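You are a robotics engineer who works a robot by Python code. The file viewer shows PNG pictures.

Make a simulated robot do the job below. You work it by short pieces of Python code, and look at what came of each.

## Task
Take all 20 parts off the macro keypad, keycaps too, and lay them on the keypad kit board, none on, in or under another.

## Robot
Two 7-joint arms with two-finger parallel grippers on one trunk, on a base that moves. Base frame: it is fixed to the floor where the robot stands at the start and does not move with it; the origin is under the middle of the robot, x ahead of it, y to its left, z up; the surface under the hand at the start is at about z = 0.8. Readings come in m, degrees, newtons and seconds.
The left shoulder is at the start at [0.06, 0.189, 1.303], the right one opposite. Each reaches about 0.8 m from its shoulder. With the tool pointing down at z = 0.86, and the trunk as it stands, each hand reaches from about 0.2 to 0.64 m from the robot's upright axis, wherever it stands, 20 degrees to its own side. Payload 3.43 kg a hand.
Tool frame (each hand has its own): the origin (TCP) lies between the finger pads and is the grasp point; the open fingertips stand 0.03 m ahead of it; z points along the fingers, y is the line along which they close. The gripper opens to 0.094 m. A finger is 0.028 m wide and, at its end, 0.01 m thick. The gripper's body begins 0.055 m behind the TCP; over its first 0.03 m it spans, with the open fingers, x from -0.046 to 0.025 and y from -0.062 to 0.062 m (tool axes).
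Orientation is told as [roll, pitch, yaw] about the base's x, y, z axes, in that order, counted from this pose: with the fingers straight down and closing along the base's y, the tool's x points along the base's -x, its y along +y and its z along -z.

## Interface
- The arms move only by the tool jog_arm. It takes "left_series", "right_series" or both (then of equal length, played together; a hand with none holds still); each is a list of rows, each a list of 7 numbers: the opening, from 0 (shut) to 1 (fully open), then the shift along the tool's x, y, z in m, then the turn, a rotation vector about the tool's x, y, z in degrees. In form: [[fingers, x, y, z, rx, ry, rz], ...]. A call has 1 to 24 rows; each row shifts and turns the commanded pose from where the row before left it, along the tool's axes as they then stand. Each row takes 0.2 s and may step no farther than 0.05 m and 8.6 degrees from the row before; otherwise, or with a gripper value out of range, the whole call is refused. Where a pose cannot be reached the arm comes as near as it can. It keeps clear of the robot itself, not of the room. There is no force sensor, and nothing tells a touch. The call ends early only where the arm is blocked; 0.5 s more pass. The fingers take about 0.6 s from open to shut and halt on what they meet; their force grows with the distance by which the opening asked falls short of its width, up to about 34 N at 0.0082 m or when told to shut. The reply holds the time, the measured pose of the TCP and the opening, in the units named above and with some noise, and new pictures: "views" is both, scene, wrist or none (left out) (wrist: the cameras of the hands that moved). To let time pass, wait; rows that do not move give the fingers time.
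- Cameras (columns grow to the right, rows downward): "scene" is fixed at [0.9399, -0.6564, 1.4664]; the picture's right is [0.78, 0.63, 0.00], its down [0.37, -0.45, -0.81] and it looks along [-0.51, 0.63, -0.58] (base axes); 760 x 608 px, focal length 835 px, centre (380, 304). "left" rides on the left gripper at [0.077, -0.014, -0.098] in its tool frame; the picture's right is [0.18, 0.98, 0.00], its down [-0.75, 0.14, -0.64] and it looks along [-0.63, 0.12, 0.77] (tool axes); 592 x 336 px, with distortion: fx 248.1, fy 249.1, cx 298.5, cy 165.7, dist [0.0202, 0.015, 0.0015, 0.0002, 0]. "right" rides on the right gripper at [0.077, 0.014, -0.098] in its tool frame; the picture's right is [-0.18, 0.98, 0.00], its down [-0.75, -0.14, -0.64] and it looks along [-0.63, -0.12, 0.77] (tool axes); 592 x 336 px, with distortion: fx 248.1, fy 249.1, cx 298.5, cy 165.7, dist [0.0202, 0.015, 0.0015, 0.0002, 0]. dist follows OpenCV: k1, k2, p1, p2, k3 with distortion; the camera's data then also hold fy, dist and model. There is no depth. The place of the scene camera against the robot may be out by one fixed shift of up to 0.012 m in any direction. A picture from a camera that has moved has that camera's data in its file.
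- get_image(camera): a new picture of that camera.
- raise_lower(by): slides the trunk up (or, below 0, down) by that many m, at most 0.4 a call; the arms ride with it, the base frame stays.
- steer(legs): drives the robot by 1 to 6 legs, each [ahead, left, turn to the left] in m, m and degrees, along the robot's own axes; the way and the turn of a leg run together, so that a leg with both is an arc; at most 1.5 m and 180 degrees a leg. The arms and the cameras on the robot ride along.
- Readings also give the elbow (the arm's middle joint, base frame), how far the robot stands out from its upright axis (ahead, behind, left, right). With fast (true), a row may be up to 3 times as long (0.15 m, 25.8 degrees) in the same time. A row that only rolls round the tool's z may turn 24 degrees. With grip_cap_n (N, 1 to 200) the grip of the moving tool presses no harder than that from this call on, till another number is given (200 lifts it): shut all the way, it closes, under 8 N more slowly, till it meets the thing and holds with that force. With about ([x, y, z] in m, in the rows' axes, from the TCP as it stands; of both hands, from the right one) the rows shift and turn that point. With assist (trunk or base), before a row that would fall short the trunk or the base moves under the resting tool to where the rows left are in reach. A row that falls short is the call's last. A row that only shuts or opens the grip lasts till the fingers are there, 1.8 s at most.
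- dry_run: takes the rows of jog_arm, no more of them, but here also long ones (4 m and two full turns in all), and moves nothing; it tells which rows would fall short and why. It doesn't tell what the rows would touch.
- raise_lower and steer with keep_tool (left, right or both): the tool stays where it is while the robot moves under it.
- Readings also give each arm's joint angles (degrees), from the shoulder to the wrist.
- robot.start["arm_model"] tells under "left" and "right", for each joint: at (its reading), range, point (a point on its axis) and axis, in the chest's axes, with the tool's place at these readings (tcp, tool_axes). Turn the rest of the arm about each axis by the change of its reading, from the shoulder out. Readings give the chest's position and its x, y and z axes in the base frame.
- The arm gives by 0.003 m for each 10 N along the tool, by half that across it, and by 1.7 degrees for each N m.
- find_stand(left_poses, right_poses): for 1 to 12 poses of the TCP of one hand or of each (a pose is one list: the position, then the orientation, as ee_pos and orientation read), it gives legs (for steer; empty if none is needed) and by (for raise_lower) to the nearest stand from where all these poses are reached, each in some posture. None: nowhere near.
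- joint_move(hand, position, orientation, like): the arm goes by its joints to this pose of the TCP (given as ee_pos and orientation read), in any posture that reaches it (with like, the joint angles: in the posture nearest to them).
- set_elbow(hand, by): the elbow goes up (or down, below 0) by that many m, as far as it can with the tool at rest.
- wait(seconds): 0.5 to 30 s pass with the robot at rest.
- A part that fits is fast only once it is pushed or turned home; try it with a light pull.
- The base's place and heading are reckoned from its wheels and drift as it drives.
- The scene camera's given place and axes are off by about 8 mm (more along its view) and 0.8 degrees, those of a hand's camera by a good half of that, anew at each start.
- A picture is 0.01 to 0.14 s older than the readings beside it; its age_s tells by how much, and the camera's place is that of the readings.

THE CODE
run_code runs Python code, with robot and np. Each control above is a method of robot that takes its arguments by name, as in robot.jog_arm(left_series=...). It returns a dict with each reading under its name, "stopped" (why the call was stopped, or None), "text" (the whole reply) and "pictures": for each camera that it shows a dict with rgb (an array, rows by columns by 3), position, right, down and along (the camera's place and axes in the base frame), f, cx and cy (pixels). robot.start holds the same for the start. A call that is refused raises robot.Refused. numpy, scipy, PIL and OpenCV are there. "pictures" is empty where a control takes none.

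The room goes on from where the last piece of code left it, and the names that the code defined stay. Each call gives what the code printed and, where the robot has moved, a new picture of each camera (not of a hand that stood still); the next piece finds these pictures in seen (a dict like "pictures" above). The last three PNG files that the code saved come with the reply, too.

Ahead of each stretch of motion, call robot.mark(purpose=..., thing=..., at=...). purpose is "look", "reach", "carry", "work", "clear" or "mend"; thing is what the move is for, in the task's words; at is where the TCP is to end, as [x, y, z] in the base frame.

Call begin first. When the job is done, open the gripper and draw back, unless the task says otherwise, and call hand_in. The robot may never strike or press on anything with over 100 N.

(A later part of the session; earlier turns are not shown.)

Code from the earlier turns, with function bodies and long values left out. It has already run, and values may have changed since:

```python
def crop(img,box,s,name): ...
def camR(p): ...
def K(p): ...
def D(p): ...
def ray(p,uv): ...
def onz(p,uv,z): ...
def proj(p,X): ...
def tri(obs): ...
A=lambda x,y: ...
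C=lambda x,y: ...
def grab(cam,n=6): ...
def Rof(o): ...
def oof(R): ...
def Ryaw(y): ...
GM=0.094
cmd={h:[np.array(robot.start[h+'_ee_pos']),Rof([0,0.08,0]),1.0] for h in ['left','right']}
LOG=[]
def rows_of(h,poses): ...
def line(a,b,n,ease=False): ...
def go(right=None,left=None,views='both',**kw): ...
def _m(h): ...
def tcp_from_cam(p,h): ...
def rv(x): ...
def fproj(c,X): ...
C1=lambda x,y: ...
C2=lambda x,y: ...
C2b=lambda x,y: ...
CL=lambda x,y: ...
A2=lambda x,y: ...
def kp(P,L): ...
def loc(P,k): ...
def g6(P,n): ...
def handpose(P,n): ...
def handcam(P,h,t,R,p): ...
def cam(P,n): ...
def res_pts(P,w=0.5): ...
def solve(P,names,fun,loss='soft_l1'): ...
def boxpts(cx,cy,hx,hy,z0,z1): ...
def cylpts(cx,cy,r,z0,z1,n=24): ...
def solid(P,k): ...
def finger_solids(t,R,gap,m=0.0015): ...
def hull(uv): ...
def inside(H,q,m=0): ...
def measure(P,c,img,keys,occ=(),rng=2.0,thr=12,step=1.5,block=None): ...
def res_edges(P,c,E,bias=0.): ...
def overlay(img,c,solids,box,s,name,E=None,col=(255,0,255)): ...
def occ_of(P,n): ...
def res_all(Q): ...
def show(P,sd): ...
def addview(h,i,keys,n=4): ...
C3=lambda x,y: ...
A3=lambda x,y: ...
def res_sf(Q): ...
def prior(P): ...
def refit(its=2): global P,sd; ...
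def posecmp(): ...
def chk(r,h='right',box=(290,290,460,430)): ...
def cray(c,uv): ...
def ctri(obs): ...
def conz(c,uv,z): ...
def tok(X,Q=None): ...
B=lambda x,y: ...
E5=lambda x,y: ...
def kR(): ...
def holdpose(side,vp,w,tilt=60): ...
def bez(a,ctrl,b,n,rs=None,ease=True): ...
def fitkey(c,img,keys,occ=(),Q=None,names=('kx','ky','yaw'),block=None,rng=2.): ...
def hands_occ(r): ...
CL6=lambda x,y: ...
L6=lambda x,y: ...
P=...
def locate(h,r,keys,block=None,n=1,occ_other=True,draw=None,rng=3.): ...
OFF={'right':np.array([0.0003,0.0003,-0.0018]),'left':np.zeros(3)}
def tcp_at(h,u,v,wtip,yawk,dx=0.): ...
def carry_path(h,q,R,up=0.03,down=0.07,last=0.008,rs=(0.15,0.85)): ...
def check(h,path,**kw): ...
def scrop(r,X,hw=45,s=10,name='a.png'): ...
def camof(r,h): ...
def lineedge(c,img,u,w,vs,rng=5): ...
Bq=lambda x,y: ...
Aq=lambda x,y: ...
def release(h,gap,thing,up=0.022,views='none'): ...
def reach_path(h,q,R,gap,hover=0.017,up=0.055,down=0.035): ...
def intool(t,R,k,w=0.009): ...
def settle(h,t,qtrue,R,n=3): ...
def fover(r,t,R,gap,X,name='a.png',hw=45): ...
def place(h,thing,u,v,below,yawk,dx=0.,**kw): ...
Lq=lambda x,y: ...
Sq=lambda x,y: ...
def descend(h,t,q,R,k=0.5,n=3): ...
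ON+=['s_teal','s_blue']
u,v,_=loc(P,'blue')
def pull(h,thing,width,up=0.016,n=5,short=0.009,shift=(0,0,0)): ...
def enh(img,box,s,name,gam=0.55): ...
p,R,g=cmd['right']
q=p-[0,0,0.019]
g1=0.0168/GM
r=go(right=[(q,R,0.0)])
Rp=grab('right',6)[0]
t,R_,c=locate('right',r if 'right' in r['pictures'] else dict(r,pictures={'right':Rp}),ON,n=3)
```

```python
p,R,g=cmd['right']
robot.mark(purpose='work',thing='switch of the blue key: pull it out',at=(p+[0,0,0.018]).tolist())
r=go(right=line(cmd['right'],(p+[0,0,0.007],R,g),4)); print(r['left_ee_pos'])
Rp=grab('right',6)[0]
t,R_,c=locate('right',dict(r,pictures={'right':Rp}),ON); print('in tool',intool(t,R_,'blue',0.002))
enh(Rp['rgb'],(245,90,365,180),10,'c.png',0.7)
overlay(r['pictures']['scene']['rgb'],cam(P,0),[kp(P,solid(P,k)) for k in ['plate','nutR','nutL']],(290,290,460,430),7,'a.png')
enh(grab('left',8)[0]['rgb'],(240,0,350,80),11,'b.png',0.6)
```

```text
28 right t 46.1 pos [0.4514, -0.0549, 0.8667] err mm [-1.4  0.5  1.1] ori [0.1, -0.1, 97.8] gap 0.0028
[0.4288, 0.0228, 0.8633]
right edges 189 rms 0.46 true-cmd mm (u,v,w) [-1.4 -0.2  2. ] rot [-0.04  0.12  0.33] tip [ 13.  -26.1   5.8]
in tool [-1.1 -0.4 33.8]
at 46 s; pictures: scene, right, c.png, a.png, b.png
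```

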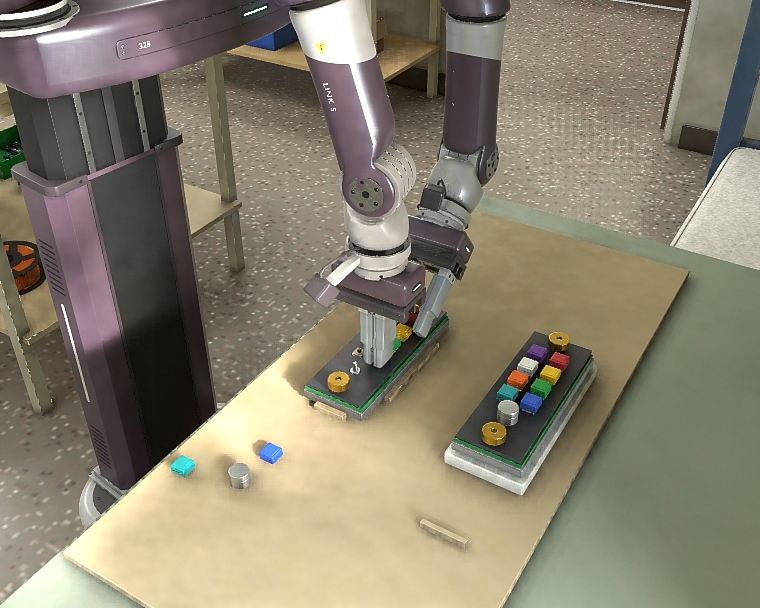

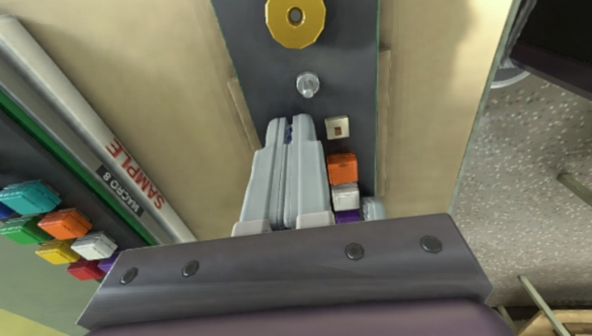

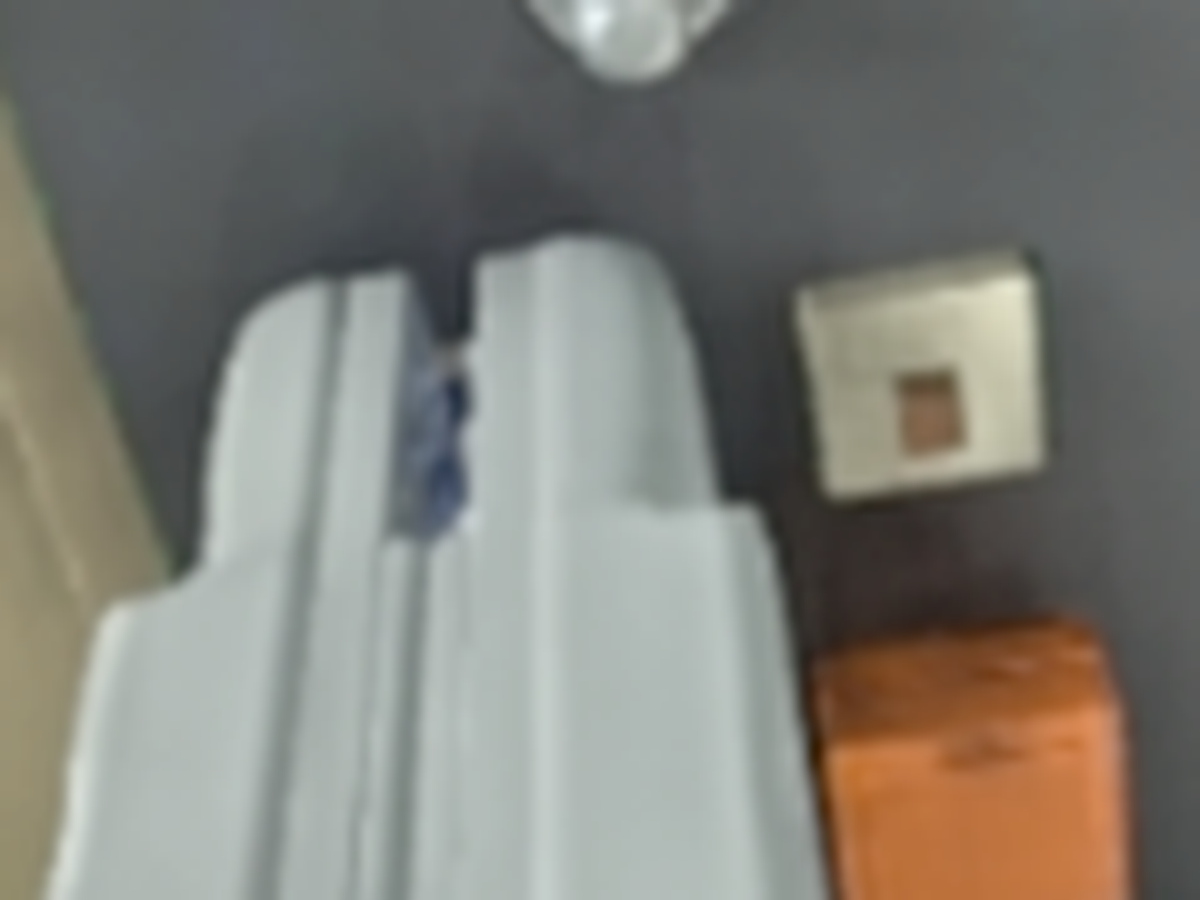

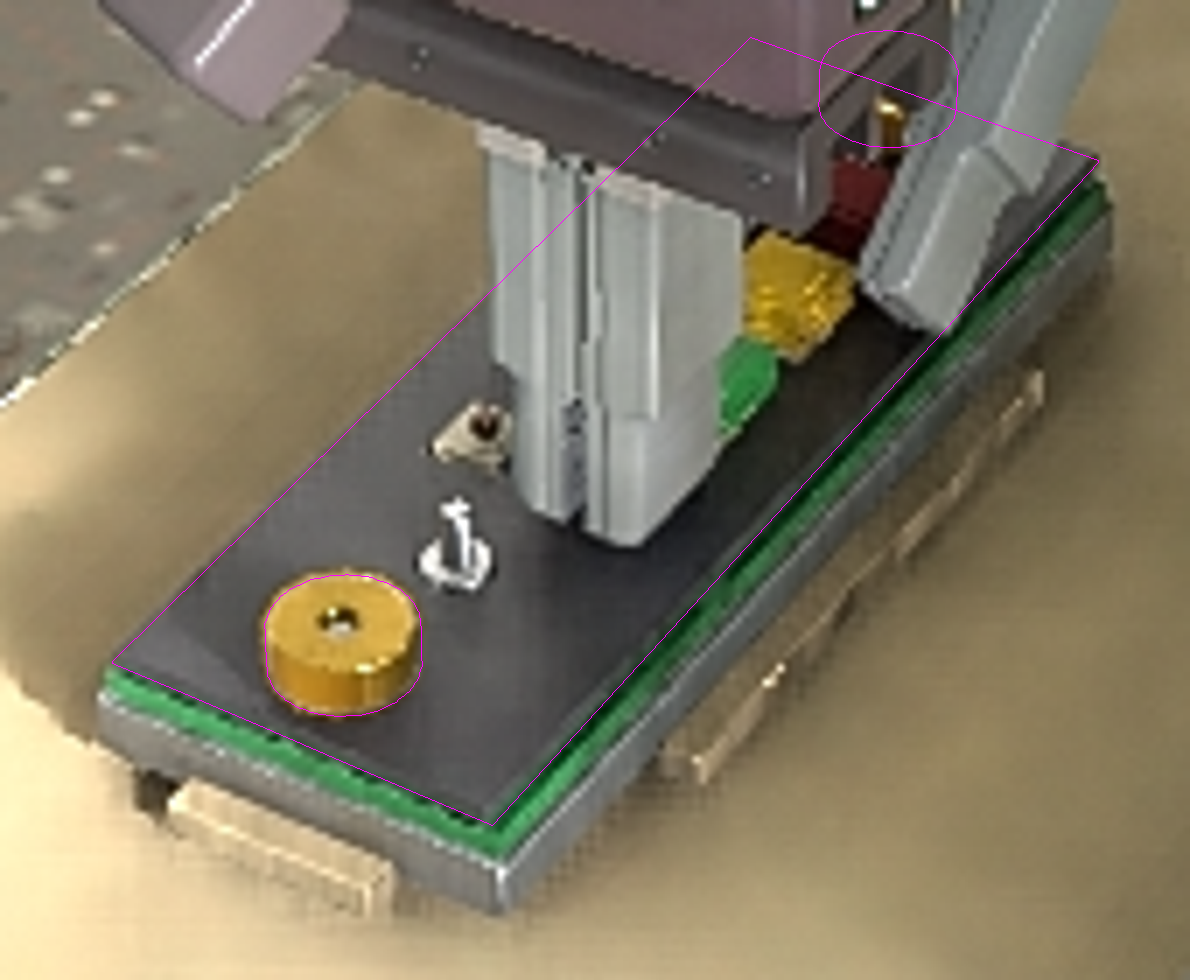

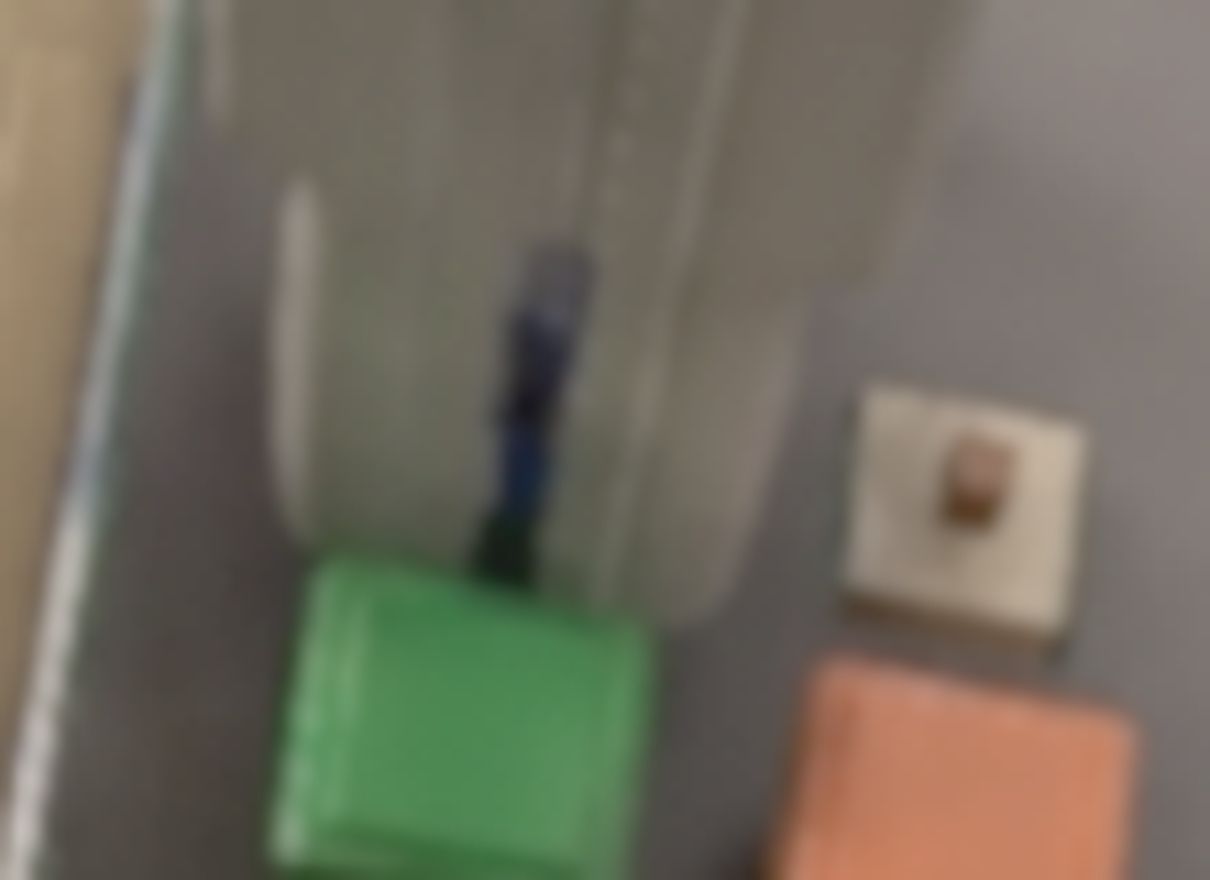

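```python
p,R,g=cmd['right']
r=go(right=line(cmd['right'],(p+[0,0,0.005],R,g),3)); print(r['left_ee_pos'])
Rp=grab('right',6)[0]
t,R_,c=locate('right',dict(r,pictures={'right':Rp}),ON); print('in tool',intool(t,R_,'blue',0.002))
enh(Rp['rgb'],(245,90,365,180),10,'c.png',0.7)
overlay(r['pictures']['scene']['rgb'],cam(P,0),[kp(P,solid(P,k)) for k in ['plate','nutR','nutL']],(290,290,460,430),7,'a.png')
enh(grab('left',8)[0]['rgb'],(240,0,350,80),11,'b.png',0.6)
```

```text
29 right t 46.9 pos [0.4507, -0.0548, 0.8669] err mm [-2.1  0.6 -3.7] ori [0.1, 0.0, 97.8] gap 0.0028
[0.4289, 0.0242, 0.8636]
right edges 195 rms 0.44 true-cmd mm (u,v,w) [-1.4 -0.4 -2.8] rot [0.12 0.19 0.28] tip [ 13.  -26.2   6. ]
in tool [-1.3 -0.4 34. ]
at 47 s; pictures: scene, c.png, a.png, b.png
```

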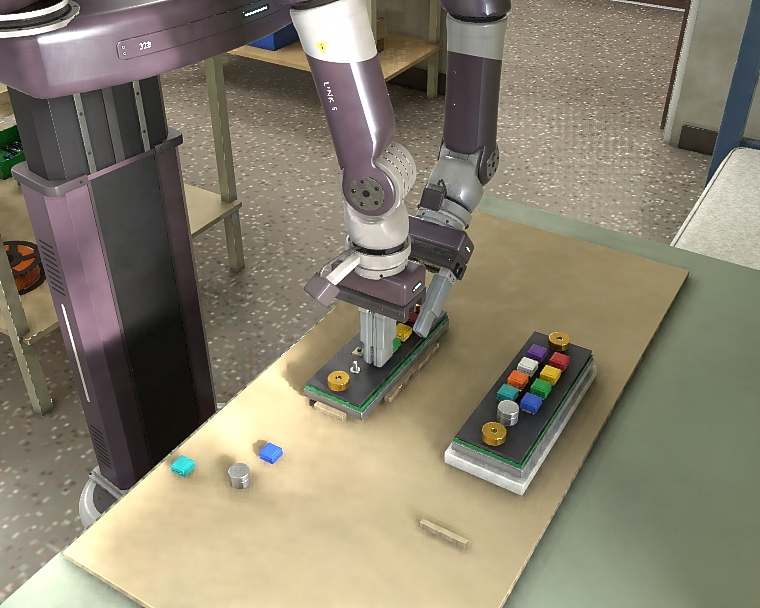

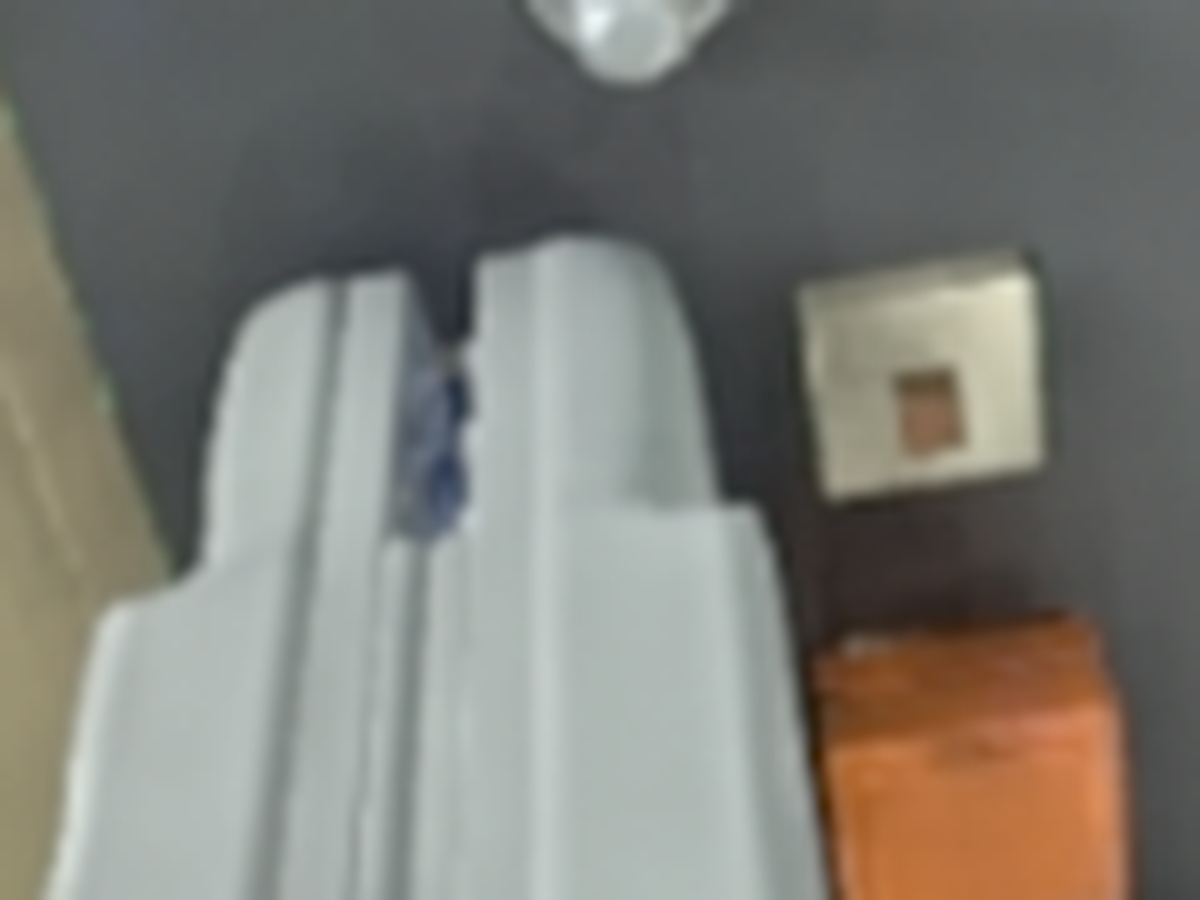

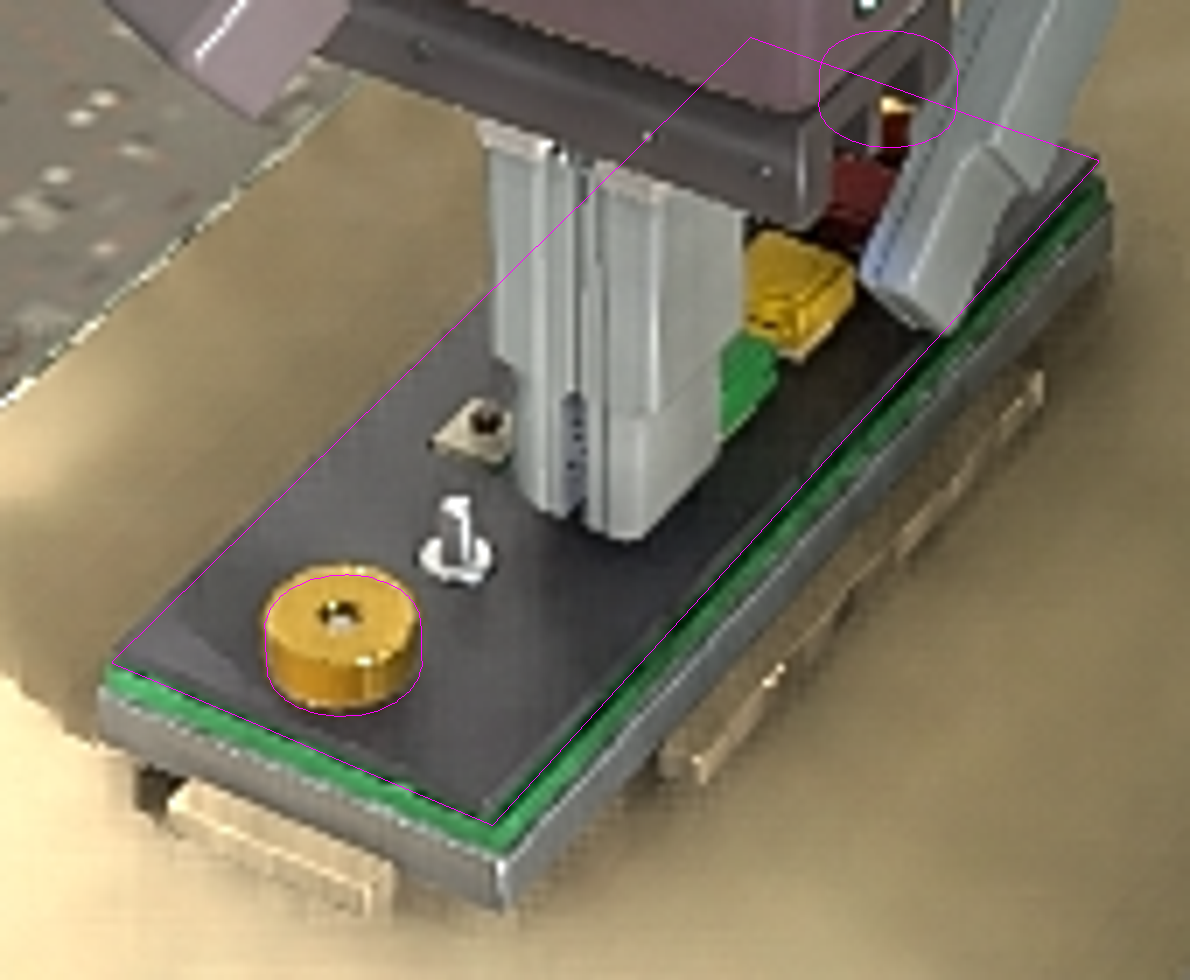

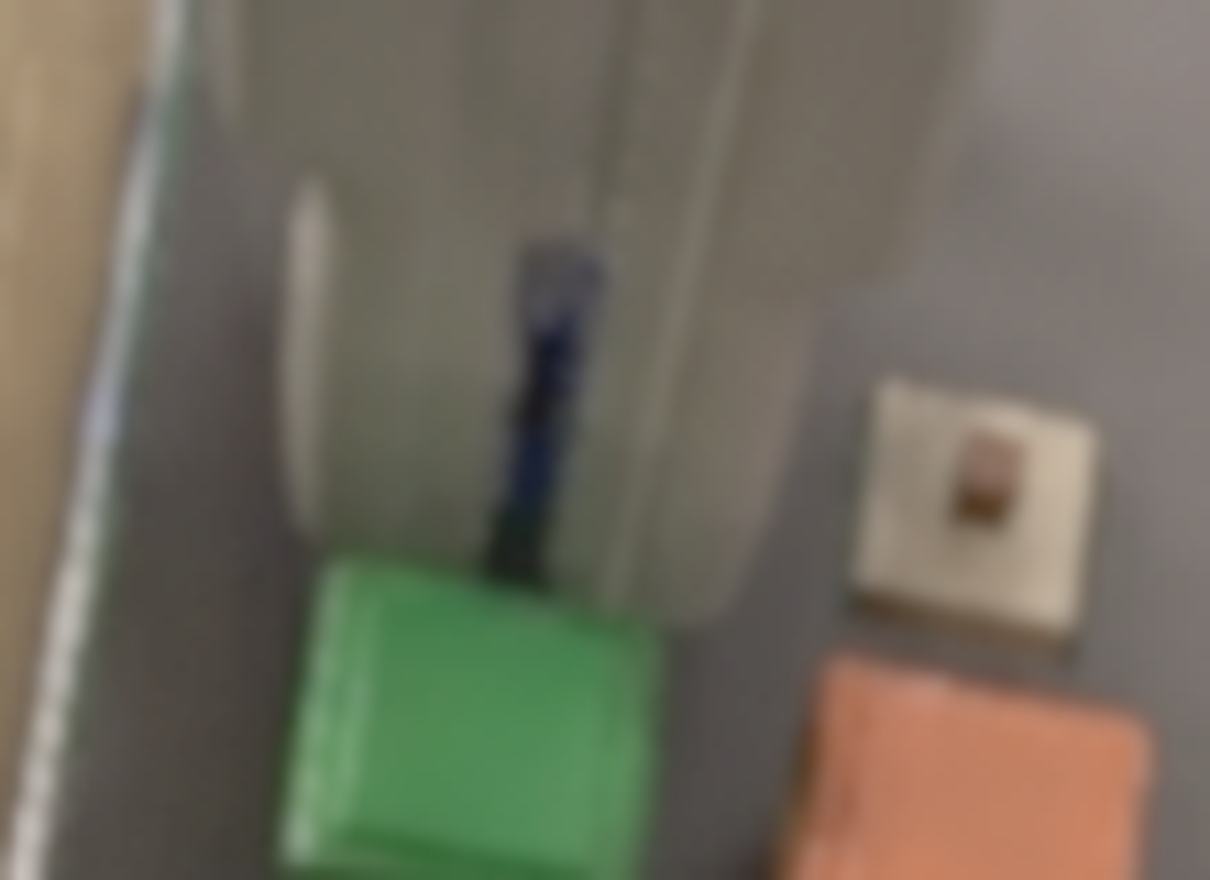

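```python
p,R,g=cmd['right']; pl,Rl_,gl=cmd['left']
r=go(right=line(cmd['right'],(p+[0,0,0.003],R,g),3),left=line(cmd['left'],(pl-[0,0,0.002],Rl_,gl),2))
Rp=grab('right',6)[0]
t,R_,c=locate('right',dict(r,pictures={'right':Rp}),ON); print('in tool',intool(t,R_,'blue',0.002))
overlay(r['pictures']['scene']['rgb'],cam(P,0),[kp(P,solid(P,k)) for k in ['plate','nutR','nutL']],(290,290,460,430),7,'a.png')
enh(grab('left',8)[0]['rgb'],(240,0,350,80),11,'b.png',0.6)
```

```text
30 right t 47.7 pos [0.4507, -0.0555, 0.8696] err mm [-2.1 -0.1 -4. ] ori [0.1, 0.0, 97.8] gap 0.0028
30 left t 47.7 pos [0.4291, 0.0223, 0.8637] err mm [1.5 0.4 8.1] ori [-0.4, 50.9, 97.8] gap 0.0552
right edges 193 rms 0.43 true-cmd mm (u,v,w) [-1.4 -0.9 -5.6] rot [1.15 0.19 0.26] tip [ 13.  -26.2   6.2]
in tool [-1.2 -0.4 34.2]
at 48 s; pictures: scene, a.png, b.png
```

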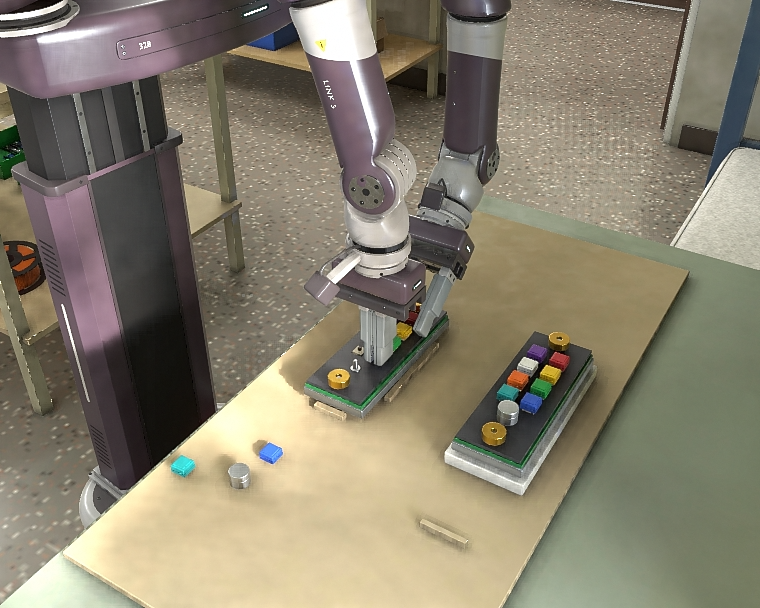

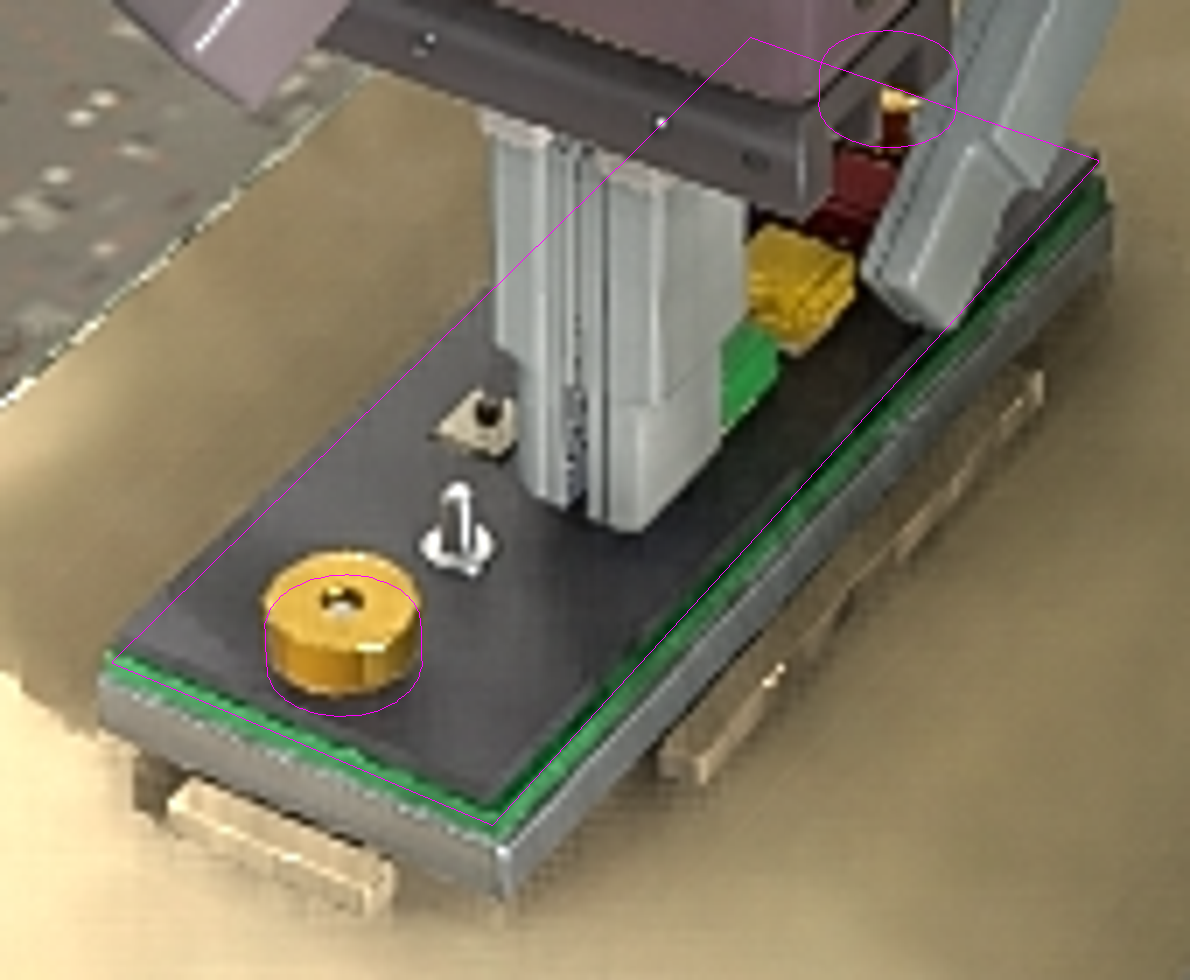

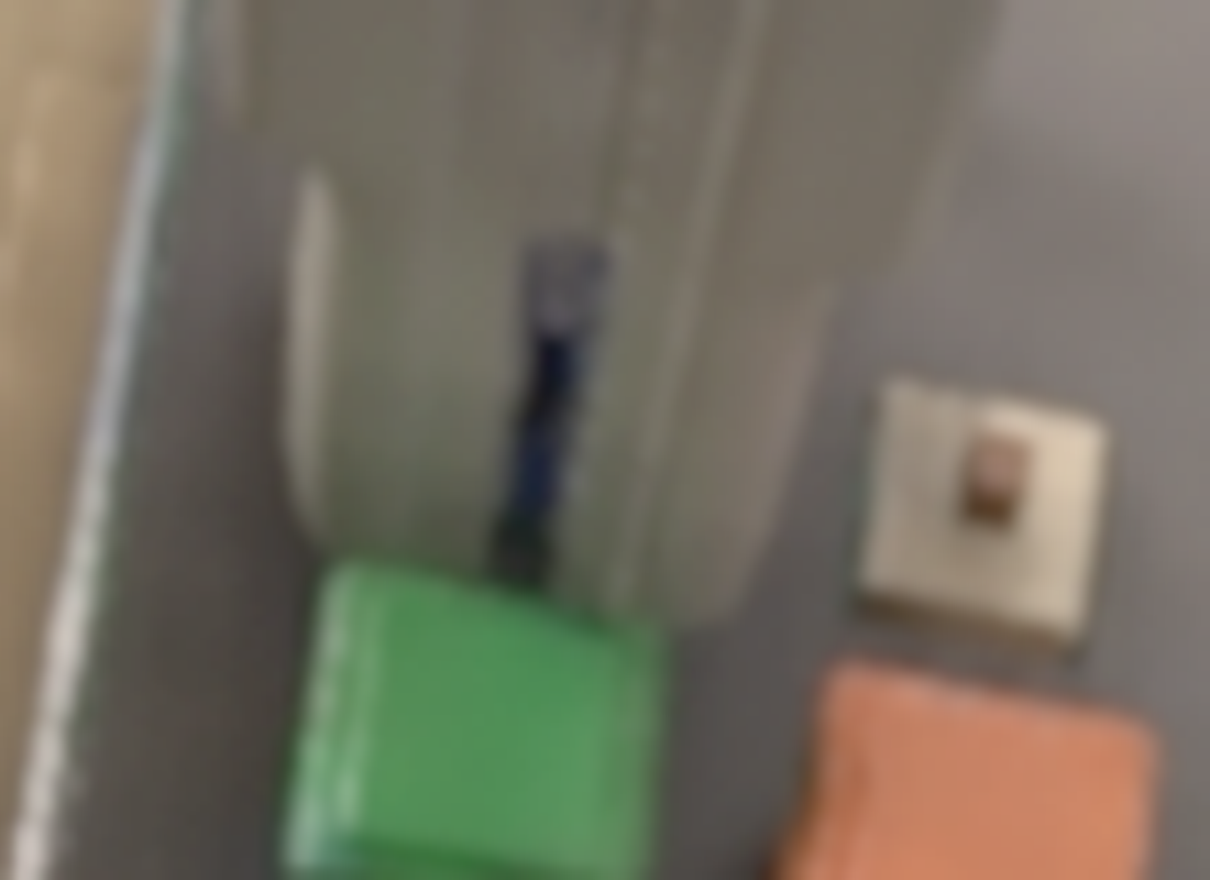

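```python
p,R,g=cmd['right']; pl,Rl_,gl=cmd['left']; p0=p-[0,0,0.0085]; g2=0.012/GM
robot.mark(purpose='clear',thing='switch of the blue key',at=(p0+[0,0,0.014]).tolist())
sh=kR()@[-0.001,0.009,0]
rp=line(cmd['right'],(p0,R,g),3)+[(p0,R,g2),(p0,R,g2),(p0+[0,0,.007],R,g2),(p0+[0,0,.014],R,0.02/GM)]
lp=line(cmd['left'],(pl+[0,0,0.002],Rl_,gl),3)
r=go(right=rp,left=lp,views='none')
pl=cmd['left'][0]
lp=[(pl+[0,0,.005],Rl_,gl),(pl+[0,0,.009]+sh*.3,Rl_,gl),(pl+[0,0,.009]+sh*.9,Rl_,gl),(pl+[0,0,.006]+sh,Rl_,gl),(pl+[0,0,.002]+sh,Rl_,gl),(pl+sh,Rl_,gl)]
u,v,_=loc(P,'orange'); q,R=tcp_at('right',u,v,0.0108,45,-0.0100)
rp=bez(cmd['right'],[q+kR()@[0.005,-0.015,0.022]],(q+[0,0,0.012],R,0.030/GM),7)
print(robot.dry_run(right_series=rows_of('right',rp+[(q,R,.3)]),left_series=rows_of('left',lp+[lp[-1]]*2))['text'])
robot.mark(purpose='reach',thing='orange keycap (the holding hand makes room)',at=q.tolist())
r=go(right=rp,left=lp)
t,R_,c=locate('right',r,ON,n=3,draw='c.png'); print('in tool',intool(t,R_,'orange'))
tl,Rl2,cl=locate('left',r,ON,draw='b.png')
crop(r['pictures']['scene']['rgb'],(290,180,500,430),5,'a.png')
```

```text
31 right t 49.9 pos [0.4513, -0.0554, 0.8824] err mm [-1.5  0.   3.3] ori [0.1, -0.1, 97.8] gap 0.0198
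31 left t 49.9 pos [0.4283, 0.0233, 0.8622] err mm [0.7 1.4 4.6] ori [-0.2, 50.7, 97.9] gap 0.0552
every row is in reach
32 right t 52.1 pos [0.4137, -0.0385, 0.8842] err mm [-1.9  1.3  2.7] ori [-0.3, 0.1, 52.9] gap 0.0297
32 left t 52.1 pos [0.4253, 0.0316, 0.8625] err mm [-0.1  0.9  4.9] ori [-0.3, 50.7, 97.9] gap 0.0552
right edges 245 rms 0.48 true-cmd mm (u,v,w) [-1.3  0.5  4. ] rot [-0.26  0.08  0.05] tip [-21.7  -5.   23.7]
in tool [-10.7  -1.1  44.6]
left edges 395 rms 0.34 true-cmd mm (u,v,w) [1.1 1.1 6. ] rot [-0.62 -0.17 -0.07] tip [ 0.1 41.  12.8]
at 52 s; pictures: scene, right, left, c.png, b.png, a.png
```

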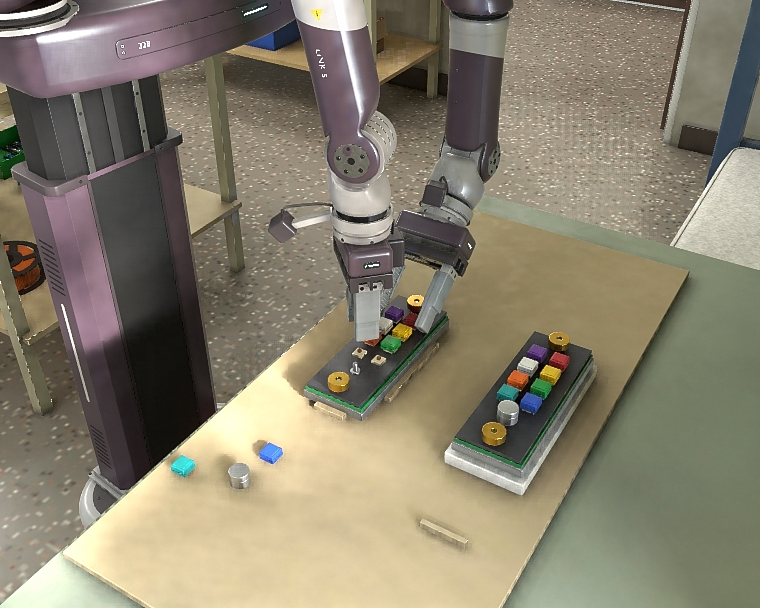

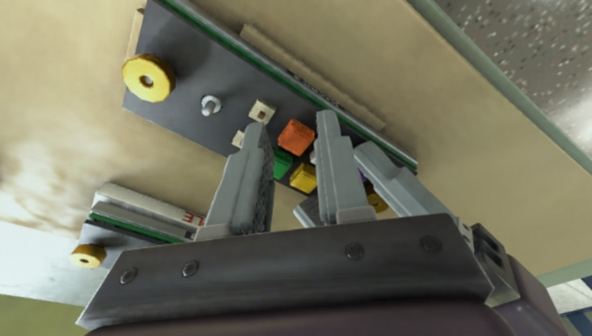

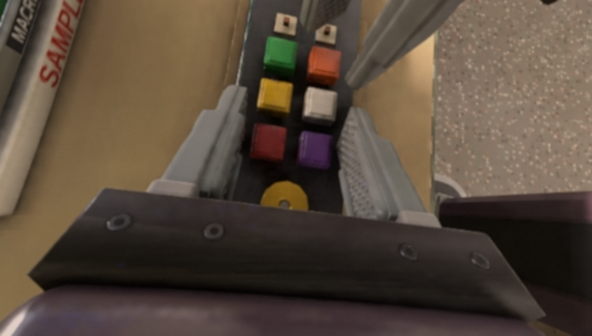

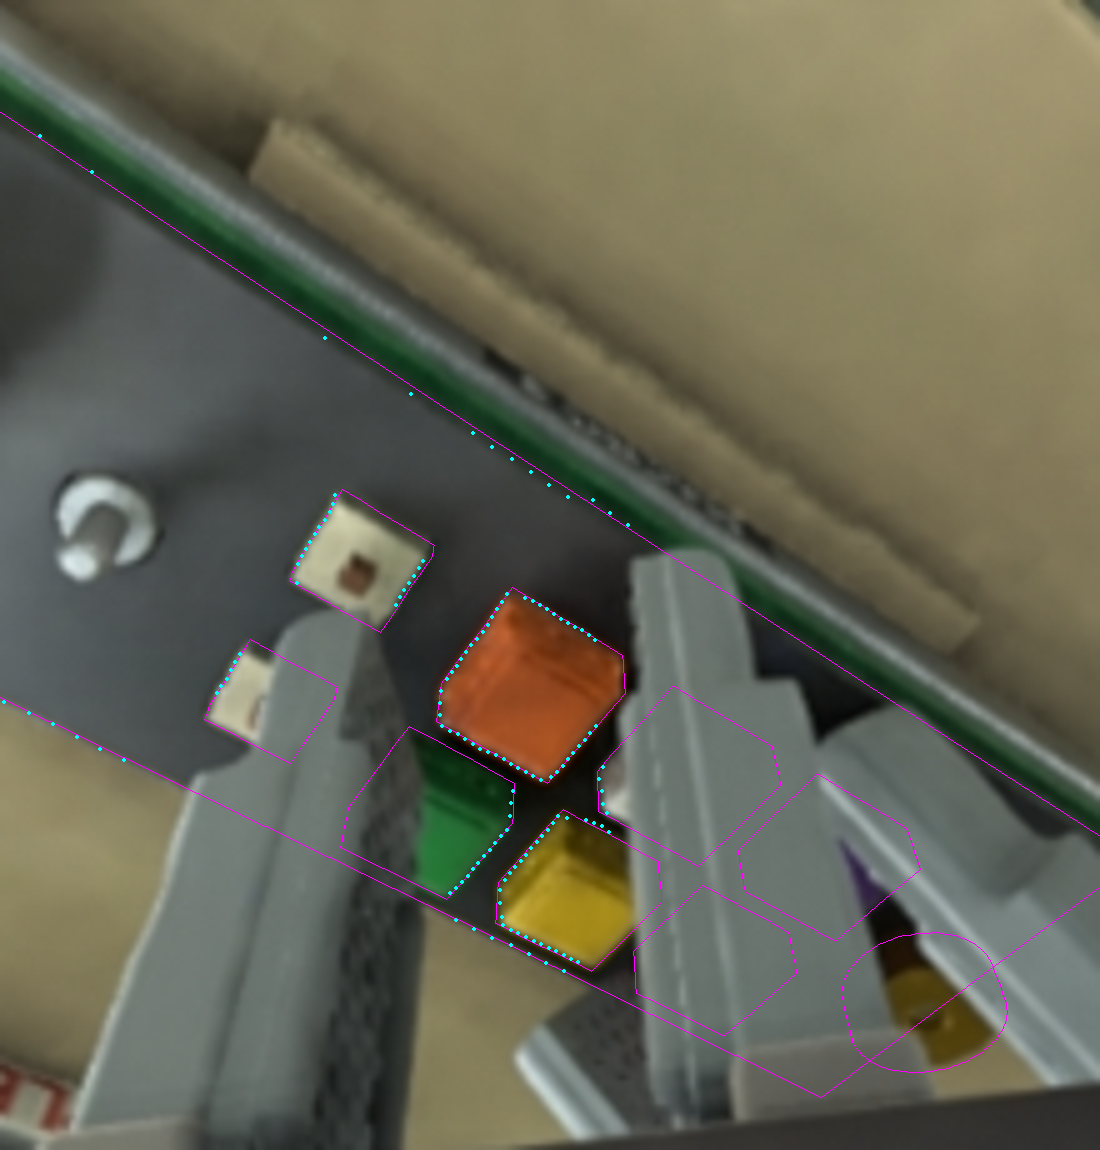

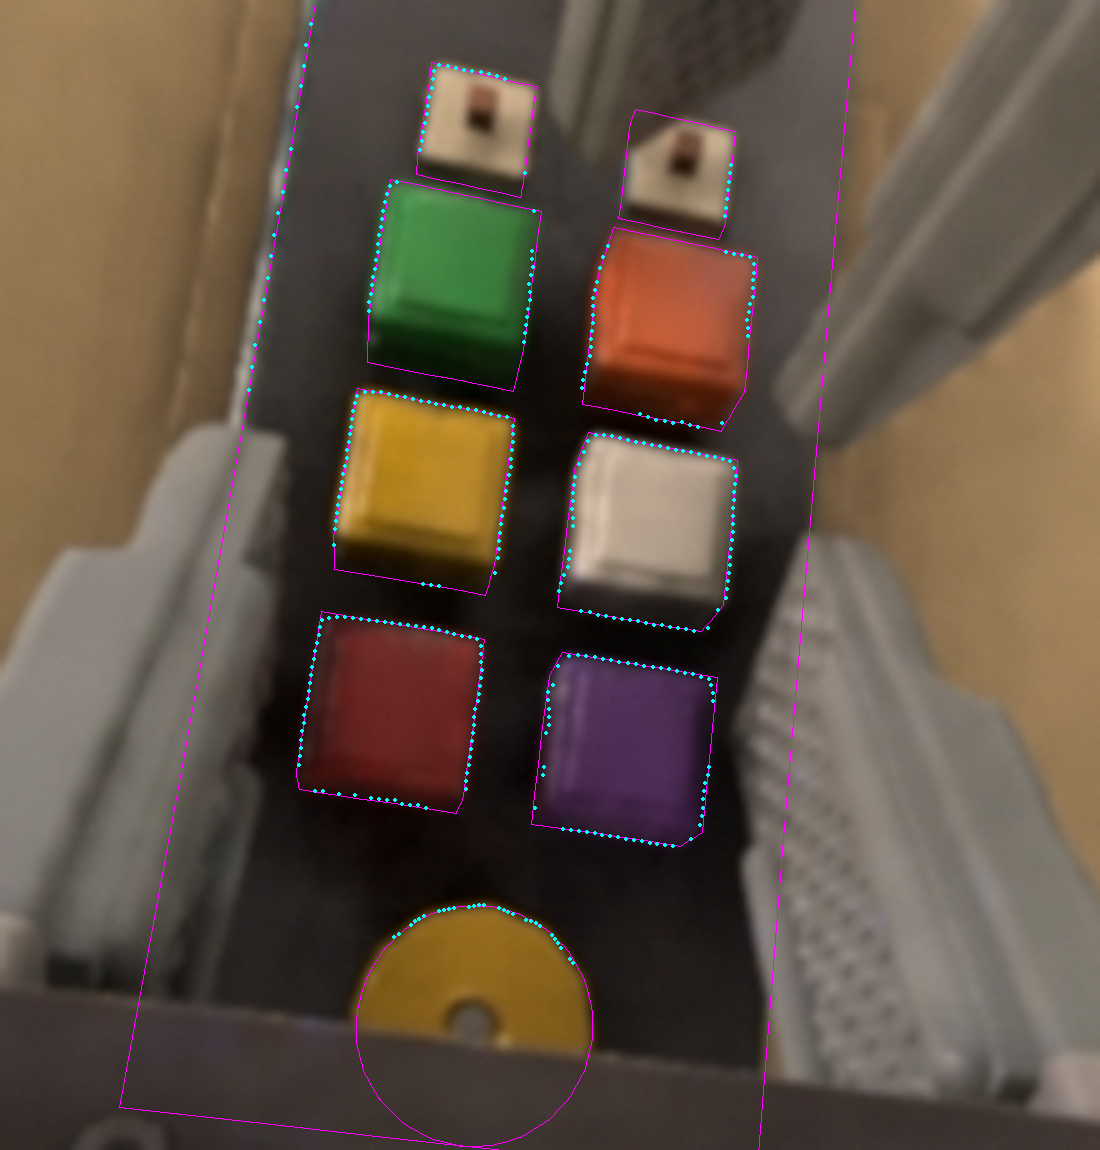

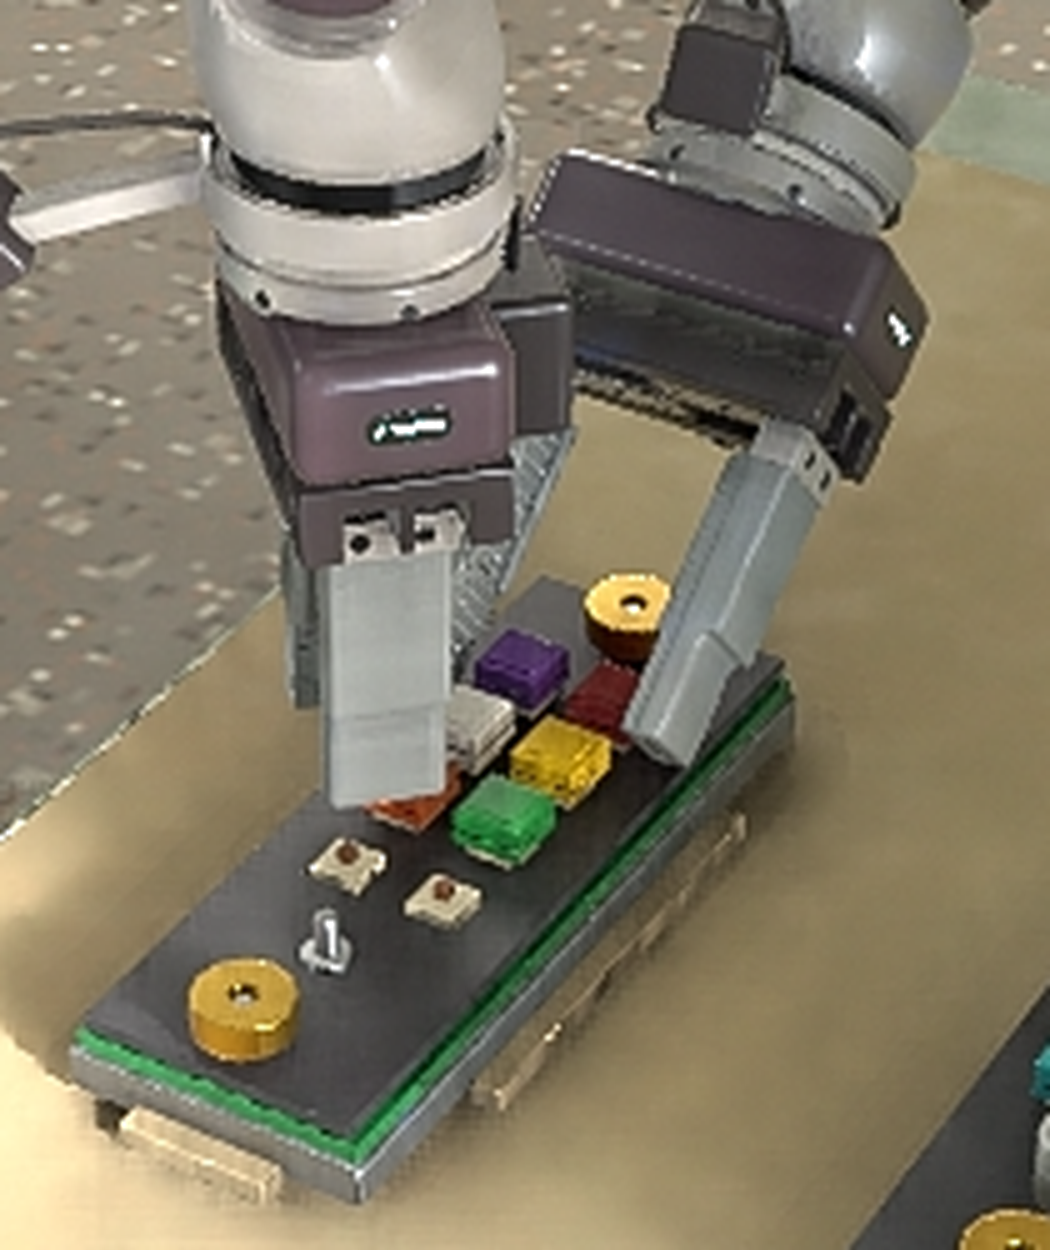

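```python
r=go(right=descend('right',t,q-[0,0,0.0008],R,k=0.6))
t,R_,c=locate('right',r,ON); it=intool(t,R_,'orange'); print('in tool',it)
assert abs(it[1])<1.5 and -11.5<it[0]<-8 and it[2]<32.8
wt=tok(t+0.03*R_[:,2])[2]
r=pull('right','orange keycap',0.022,up=0.014)
crop(r['pictures']['right']['rgb'],(190,20,410,240),4,'c.png'); scrop(r,kp(P,[u,v,0.02]))
```

```text
33 right t 53.0 pos [0.4149, -0.0397, 0.8711] err mm [-1.4  0.3  2.7] ori [-0.3, 0.2, 52.9] gap 0.0297
right edges 226 rms 0.51 true-cmd mm (u,v,w) [-0.9 -0.3  3.9] rot [-0.38  0.31  0.05] tip [-20.7  -6.   10.6]
in tool [-10.7   0.3  31.5]
34 right t 55.1 pos [0.4158, -0.0391, 0.8846] err mm [-0.5  0.9  2.2] ori [-0.3, 0.2, 52.9] gap 0.0238
at 55 s; pictures: scene, right, c.png, a.png
```

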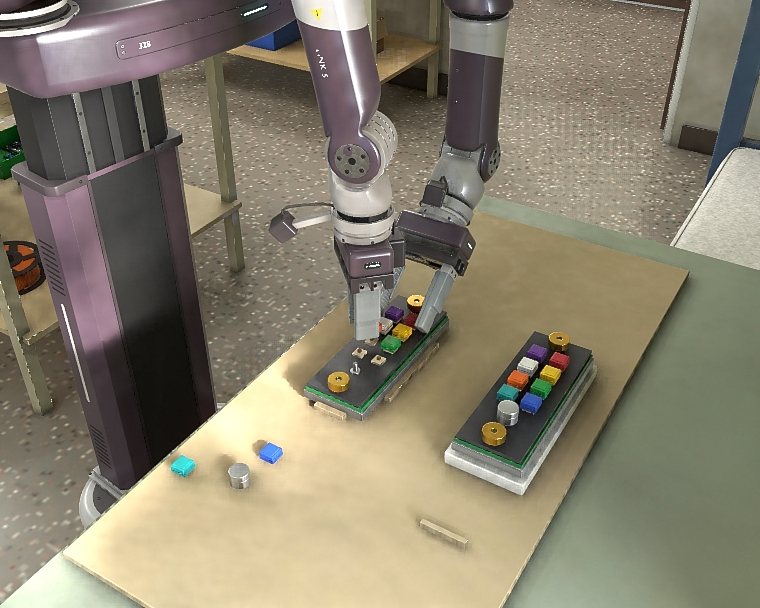

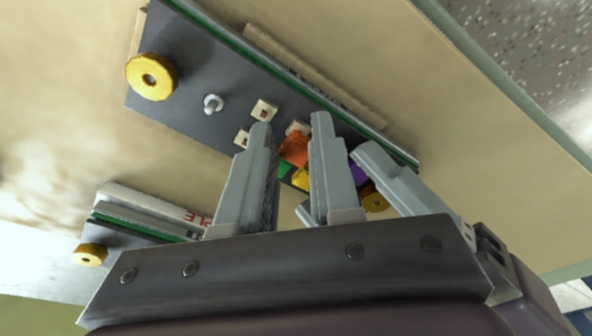

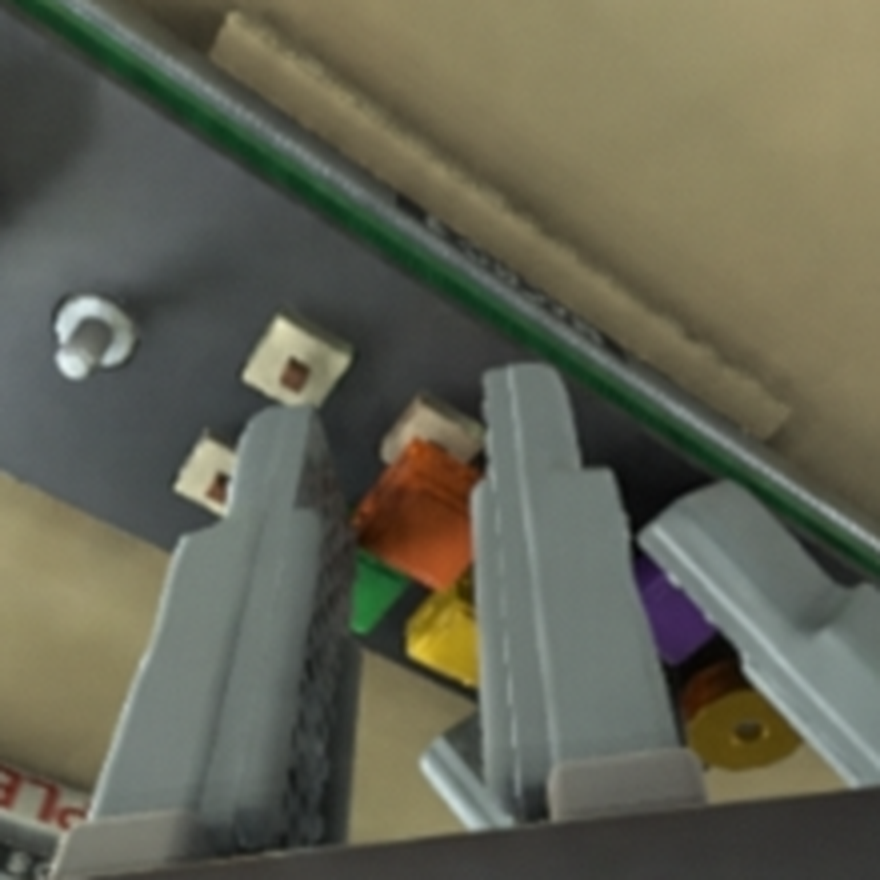

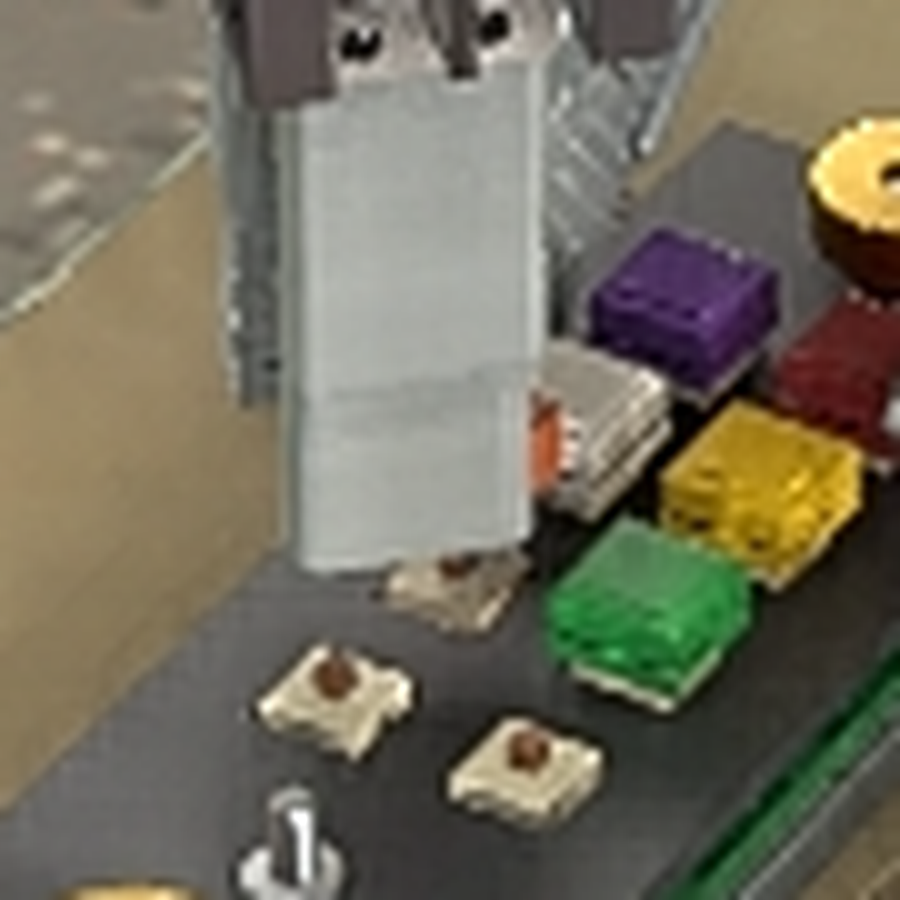

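```python
WB=-0.0215; CBF=0.0056
OFF['right']=np.array([0.0006,0.0002,-0.0033]); ON.remove('orange'); ON.append('s_orange')
r=place('right','orange keycap',0.038,-0.195,wt-CBF,45,-0.0107)
r=release('right',0.030,'orange keycap')
u,v,_=loc(P,'green'); q,R=tcp_at('right',u,v-0.0005,0.0082,90)
path=reach_path('right',q,R,0.023,hover=0.014,down=0.04); path+=line(path[-1],(q,R,path[-1][2]),2); check('right',path)
print(np.array([tok(p[0]-[0,0,.027]) for p in path]).round(3))
robot.mark(purpose='reach',thing='green keycap',at=q.tolist())
r=go(right=path)
t,R_,c=locate('right',r,ON,n=2,draw='c.png'); it=intool(t,R_,'green'); print('in tool',it); wt=tok(t+0.03*R_[:,2])[2]
```

```text
35 right t 57.5 pos [0.4913, -0.2282, 0.8449] err mm [-2.1 -0.1  3. ] ori [-0.3, 0.2, 52.9] gap 0.0238
36 right t 59.6 pos [0.4929, -0.2294, 0.8673] err mm [-0.5 -1.3  3.4] ori [-0.3, 0.2, 52.9] gap 0.0299
[[ 0.03  -0.195  0.022]
 [ 0.029 -0.172  0.036]
 [ 0.026 -0.14   0.045]
 [ 0.023 -0.104  0.049]
 [ 0.02  -0.068  0.049]
 [ 0.017 -0.035  0.045]
 [ 0.015 -0.009  0.036]
 [ 0.014  0.001  0.022]
 [ 0.014  0.001  0.015]
 [ 0.014  0.001  0.008]]
37 right t 62.9 pos [0.4478, -0.0272, 0.8687] err mm [-0.8  1.3  2. ] ori [0.2, 0.3, 98.0] gap 0.0231
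right edges 200 rms 0.5 true-cmd mm (u,v,w) [-0.  -0.2  4.3] rot [-0.27  0.18 -0.03] tip [13.9  1.1  9.2]
in tool [-0.7  0.5 30.2]
at 63 s; pictures: scene, right, c.png
```

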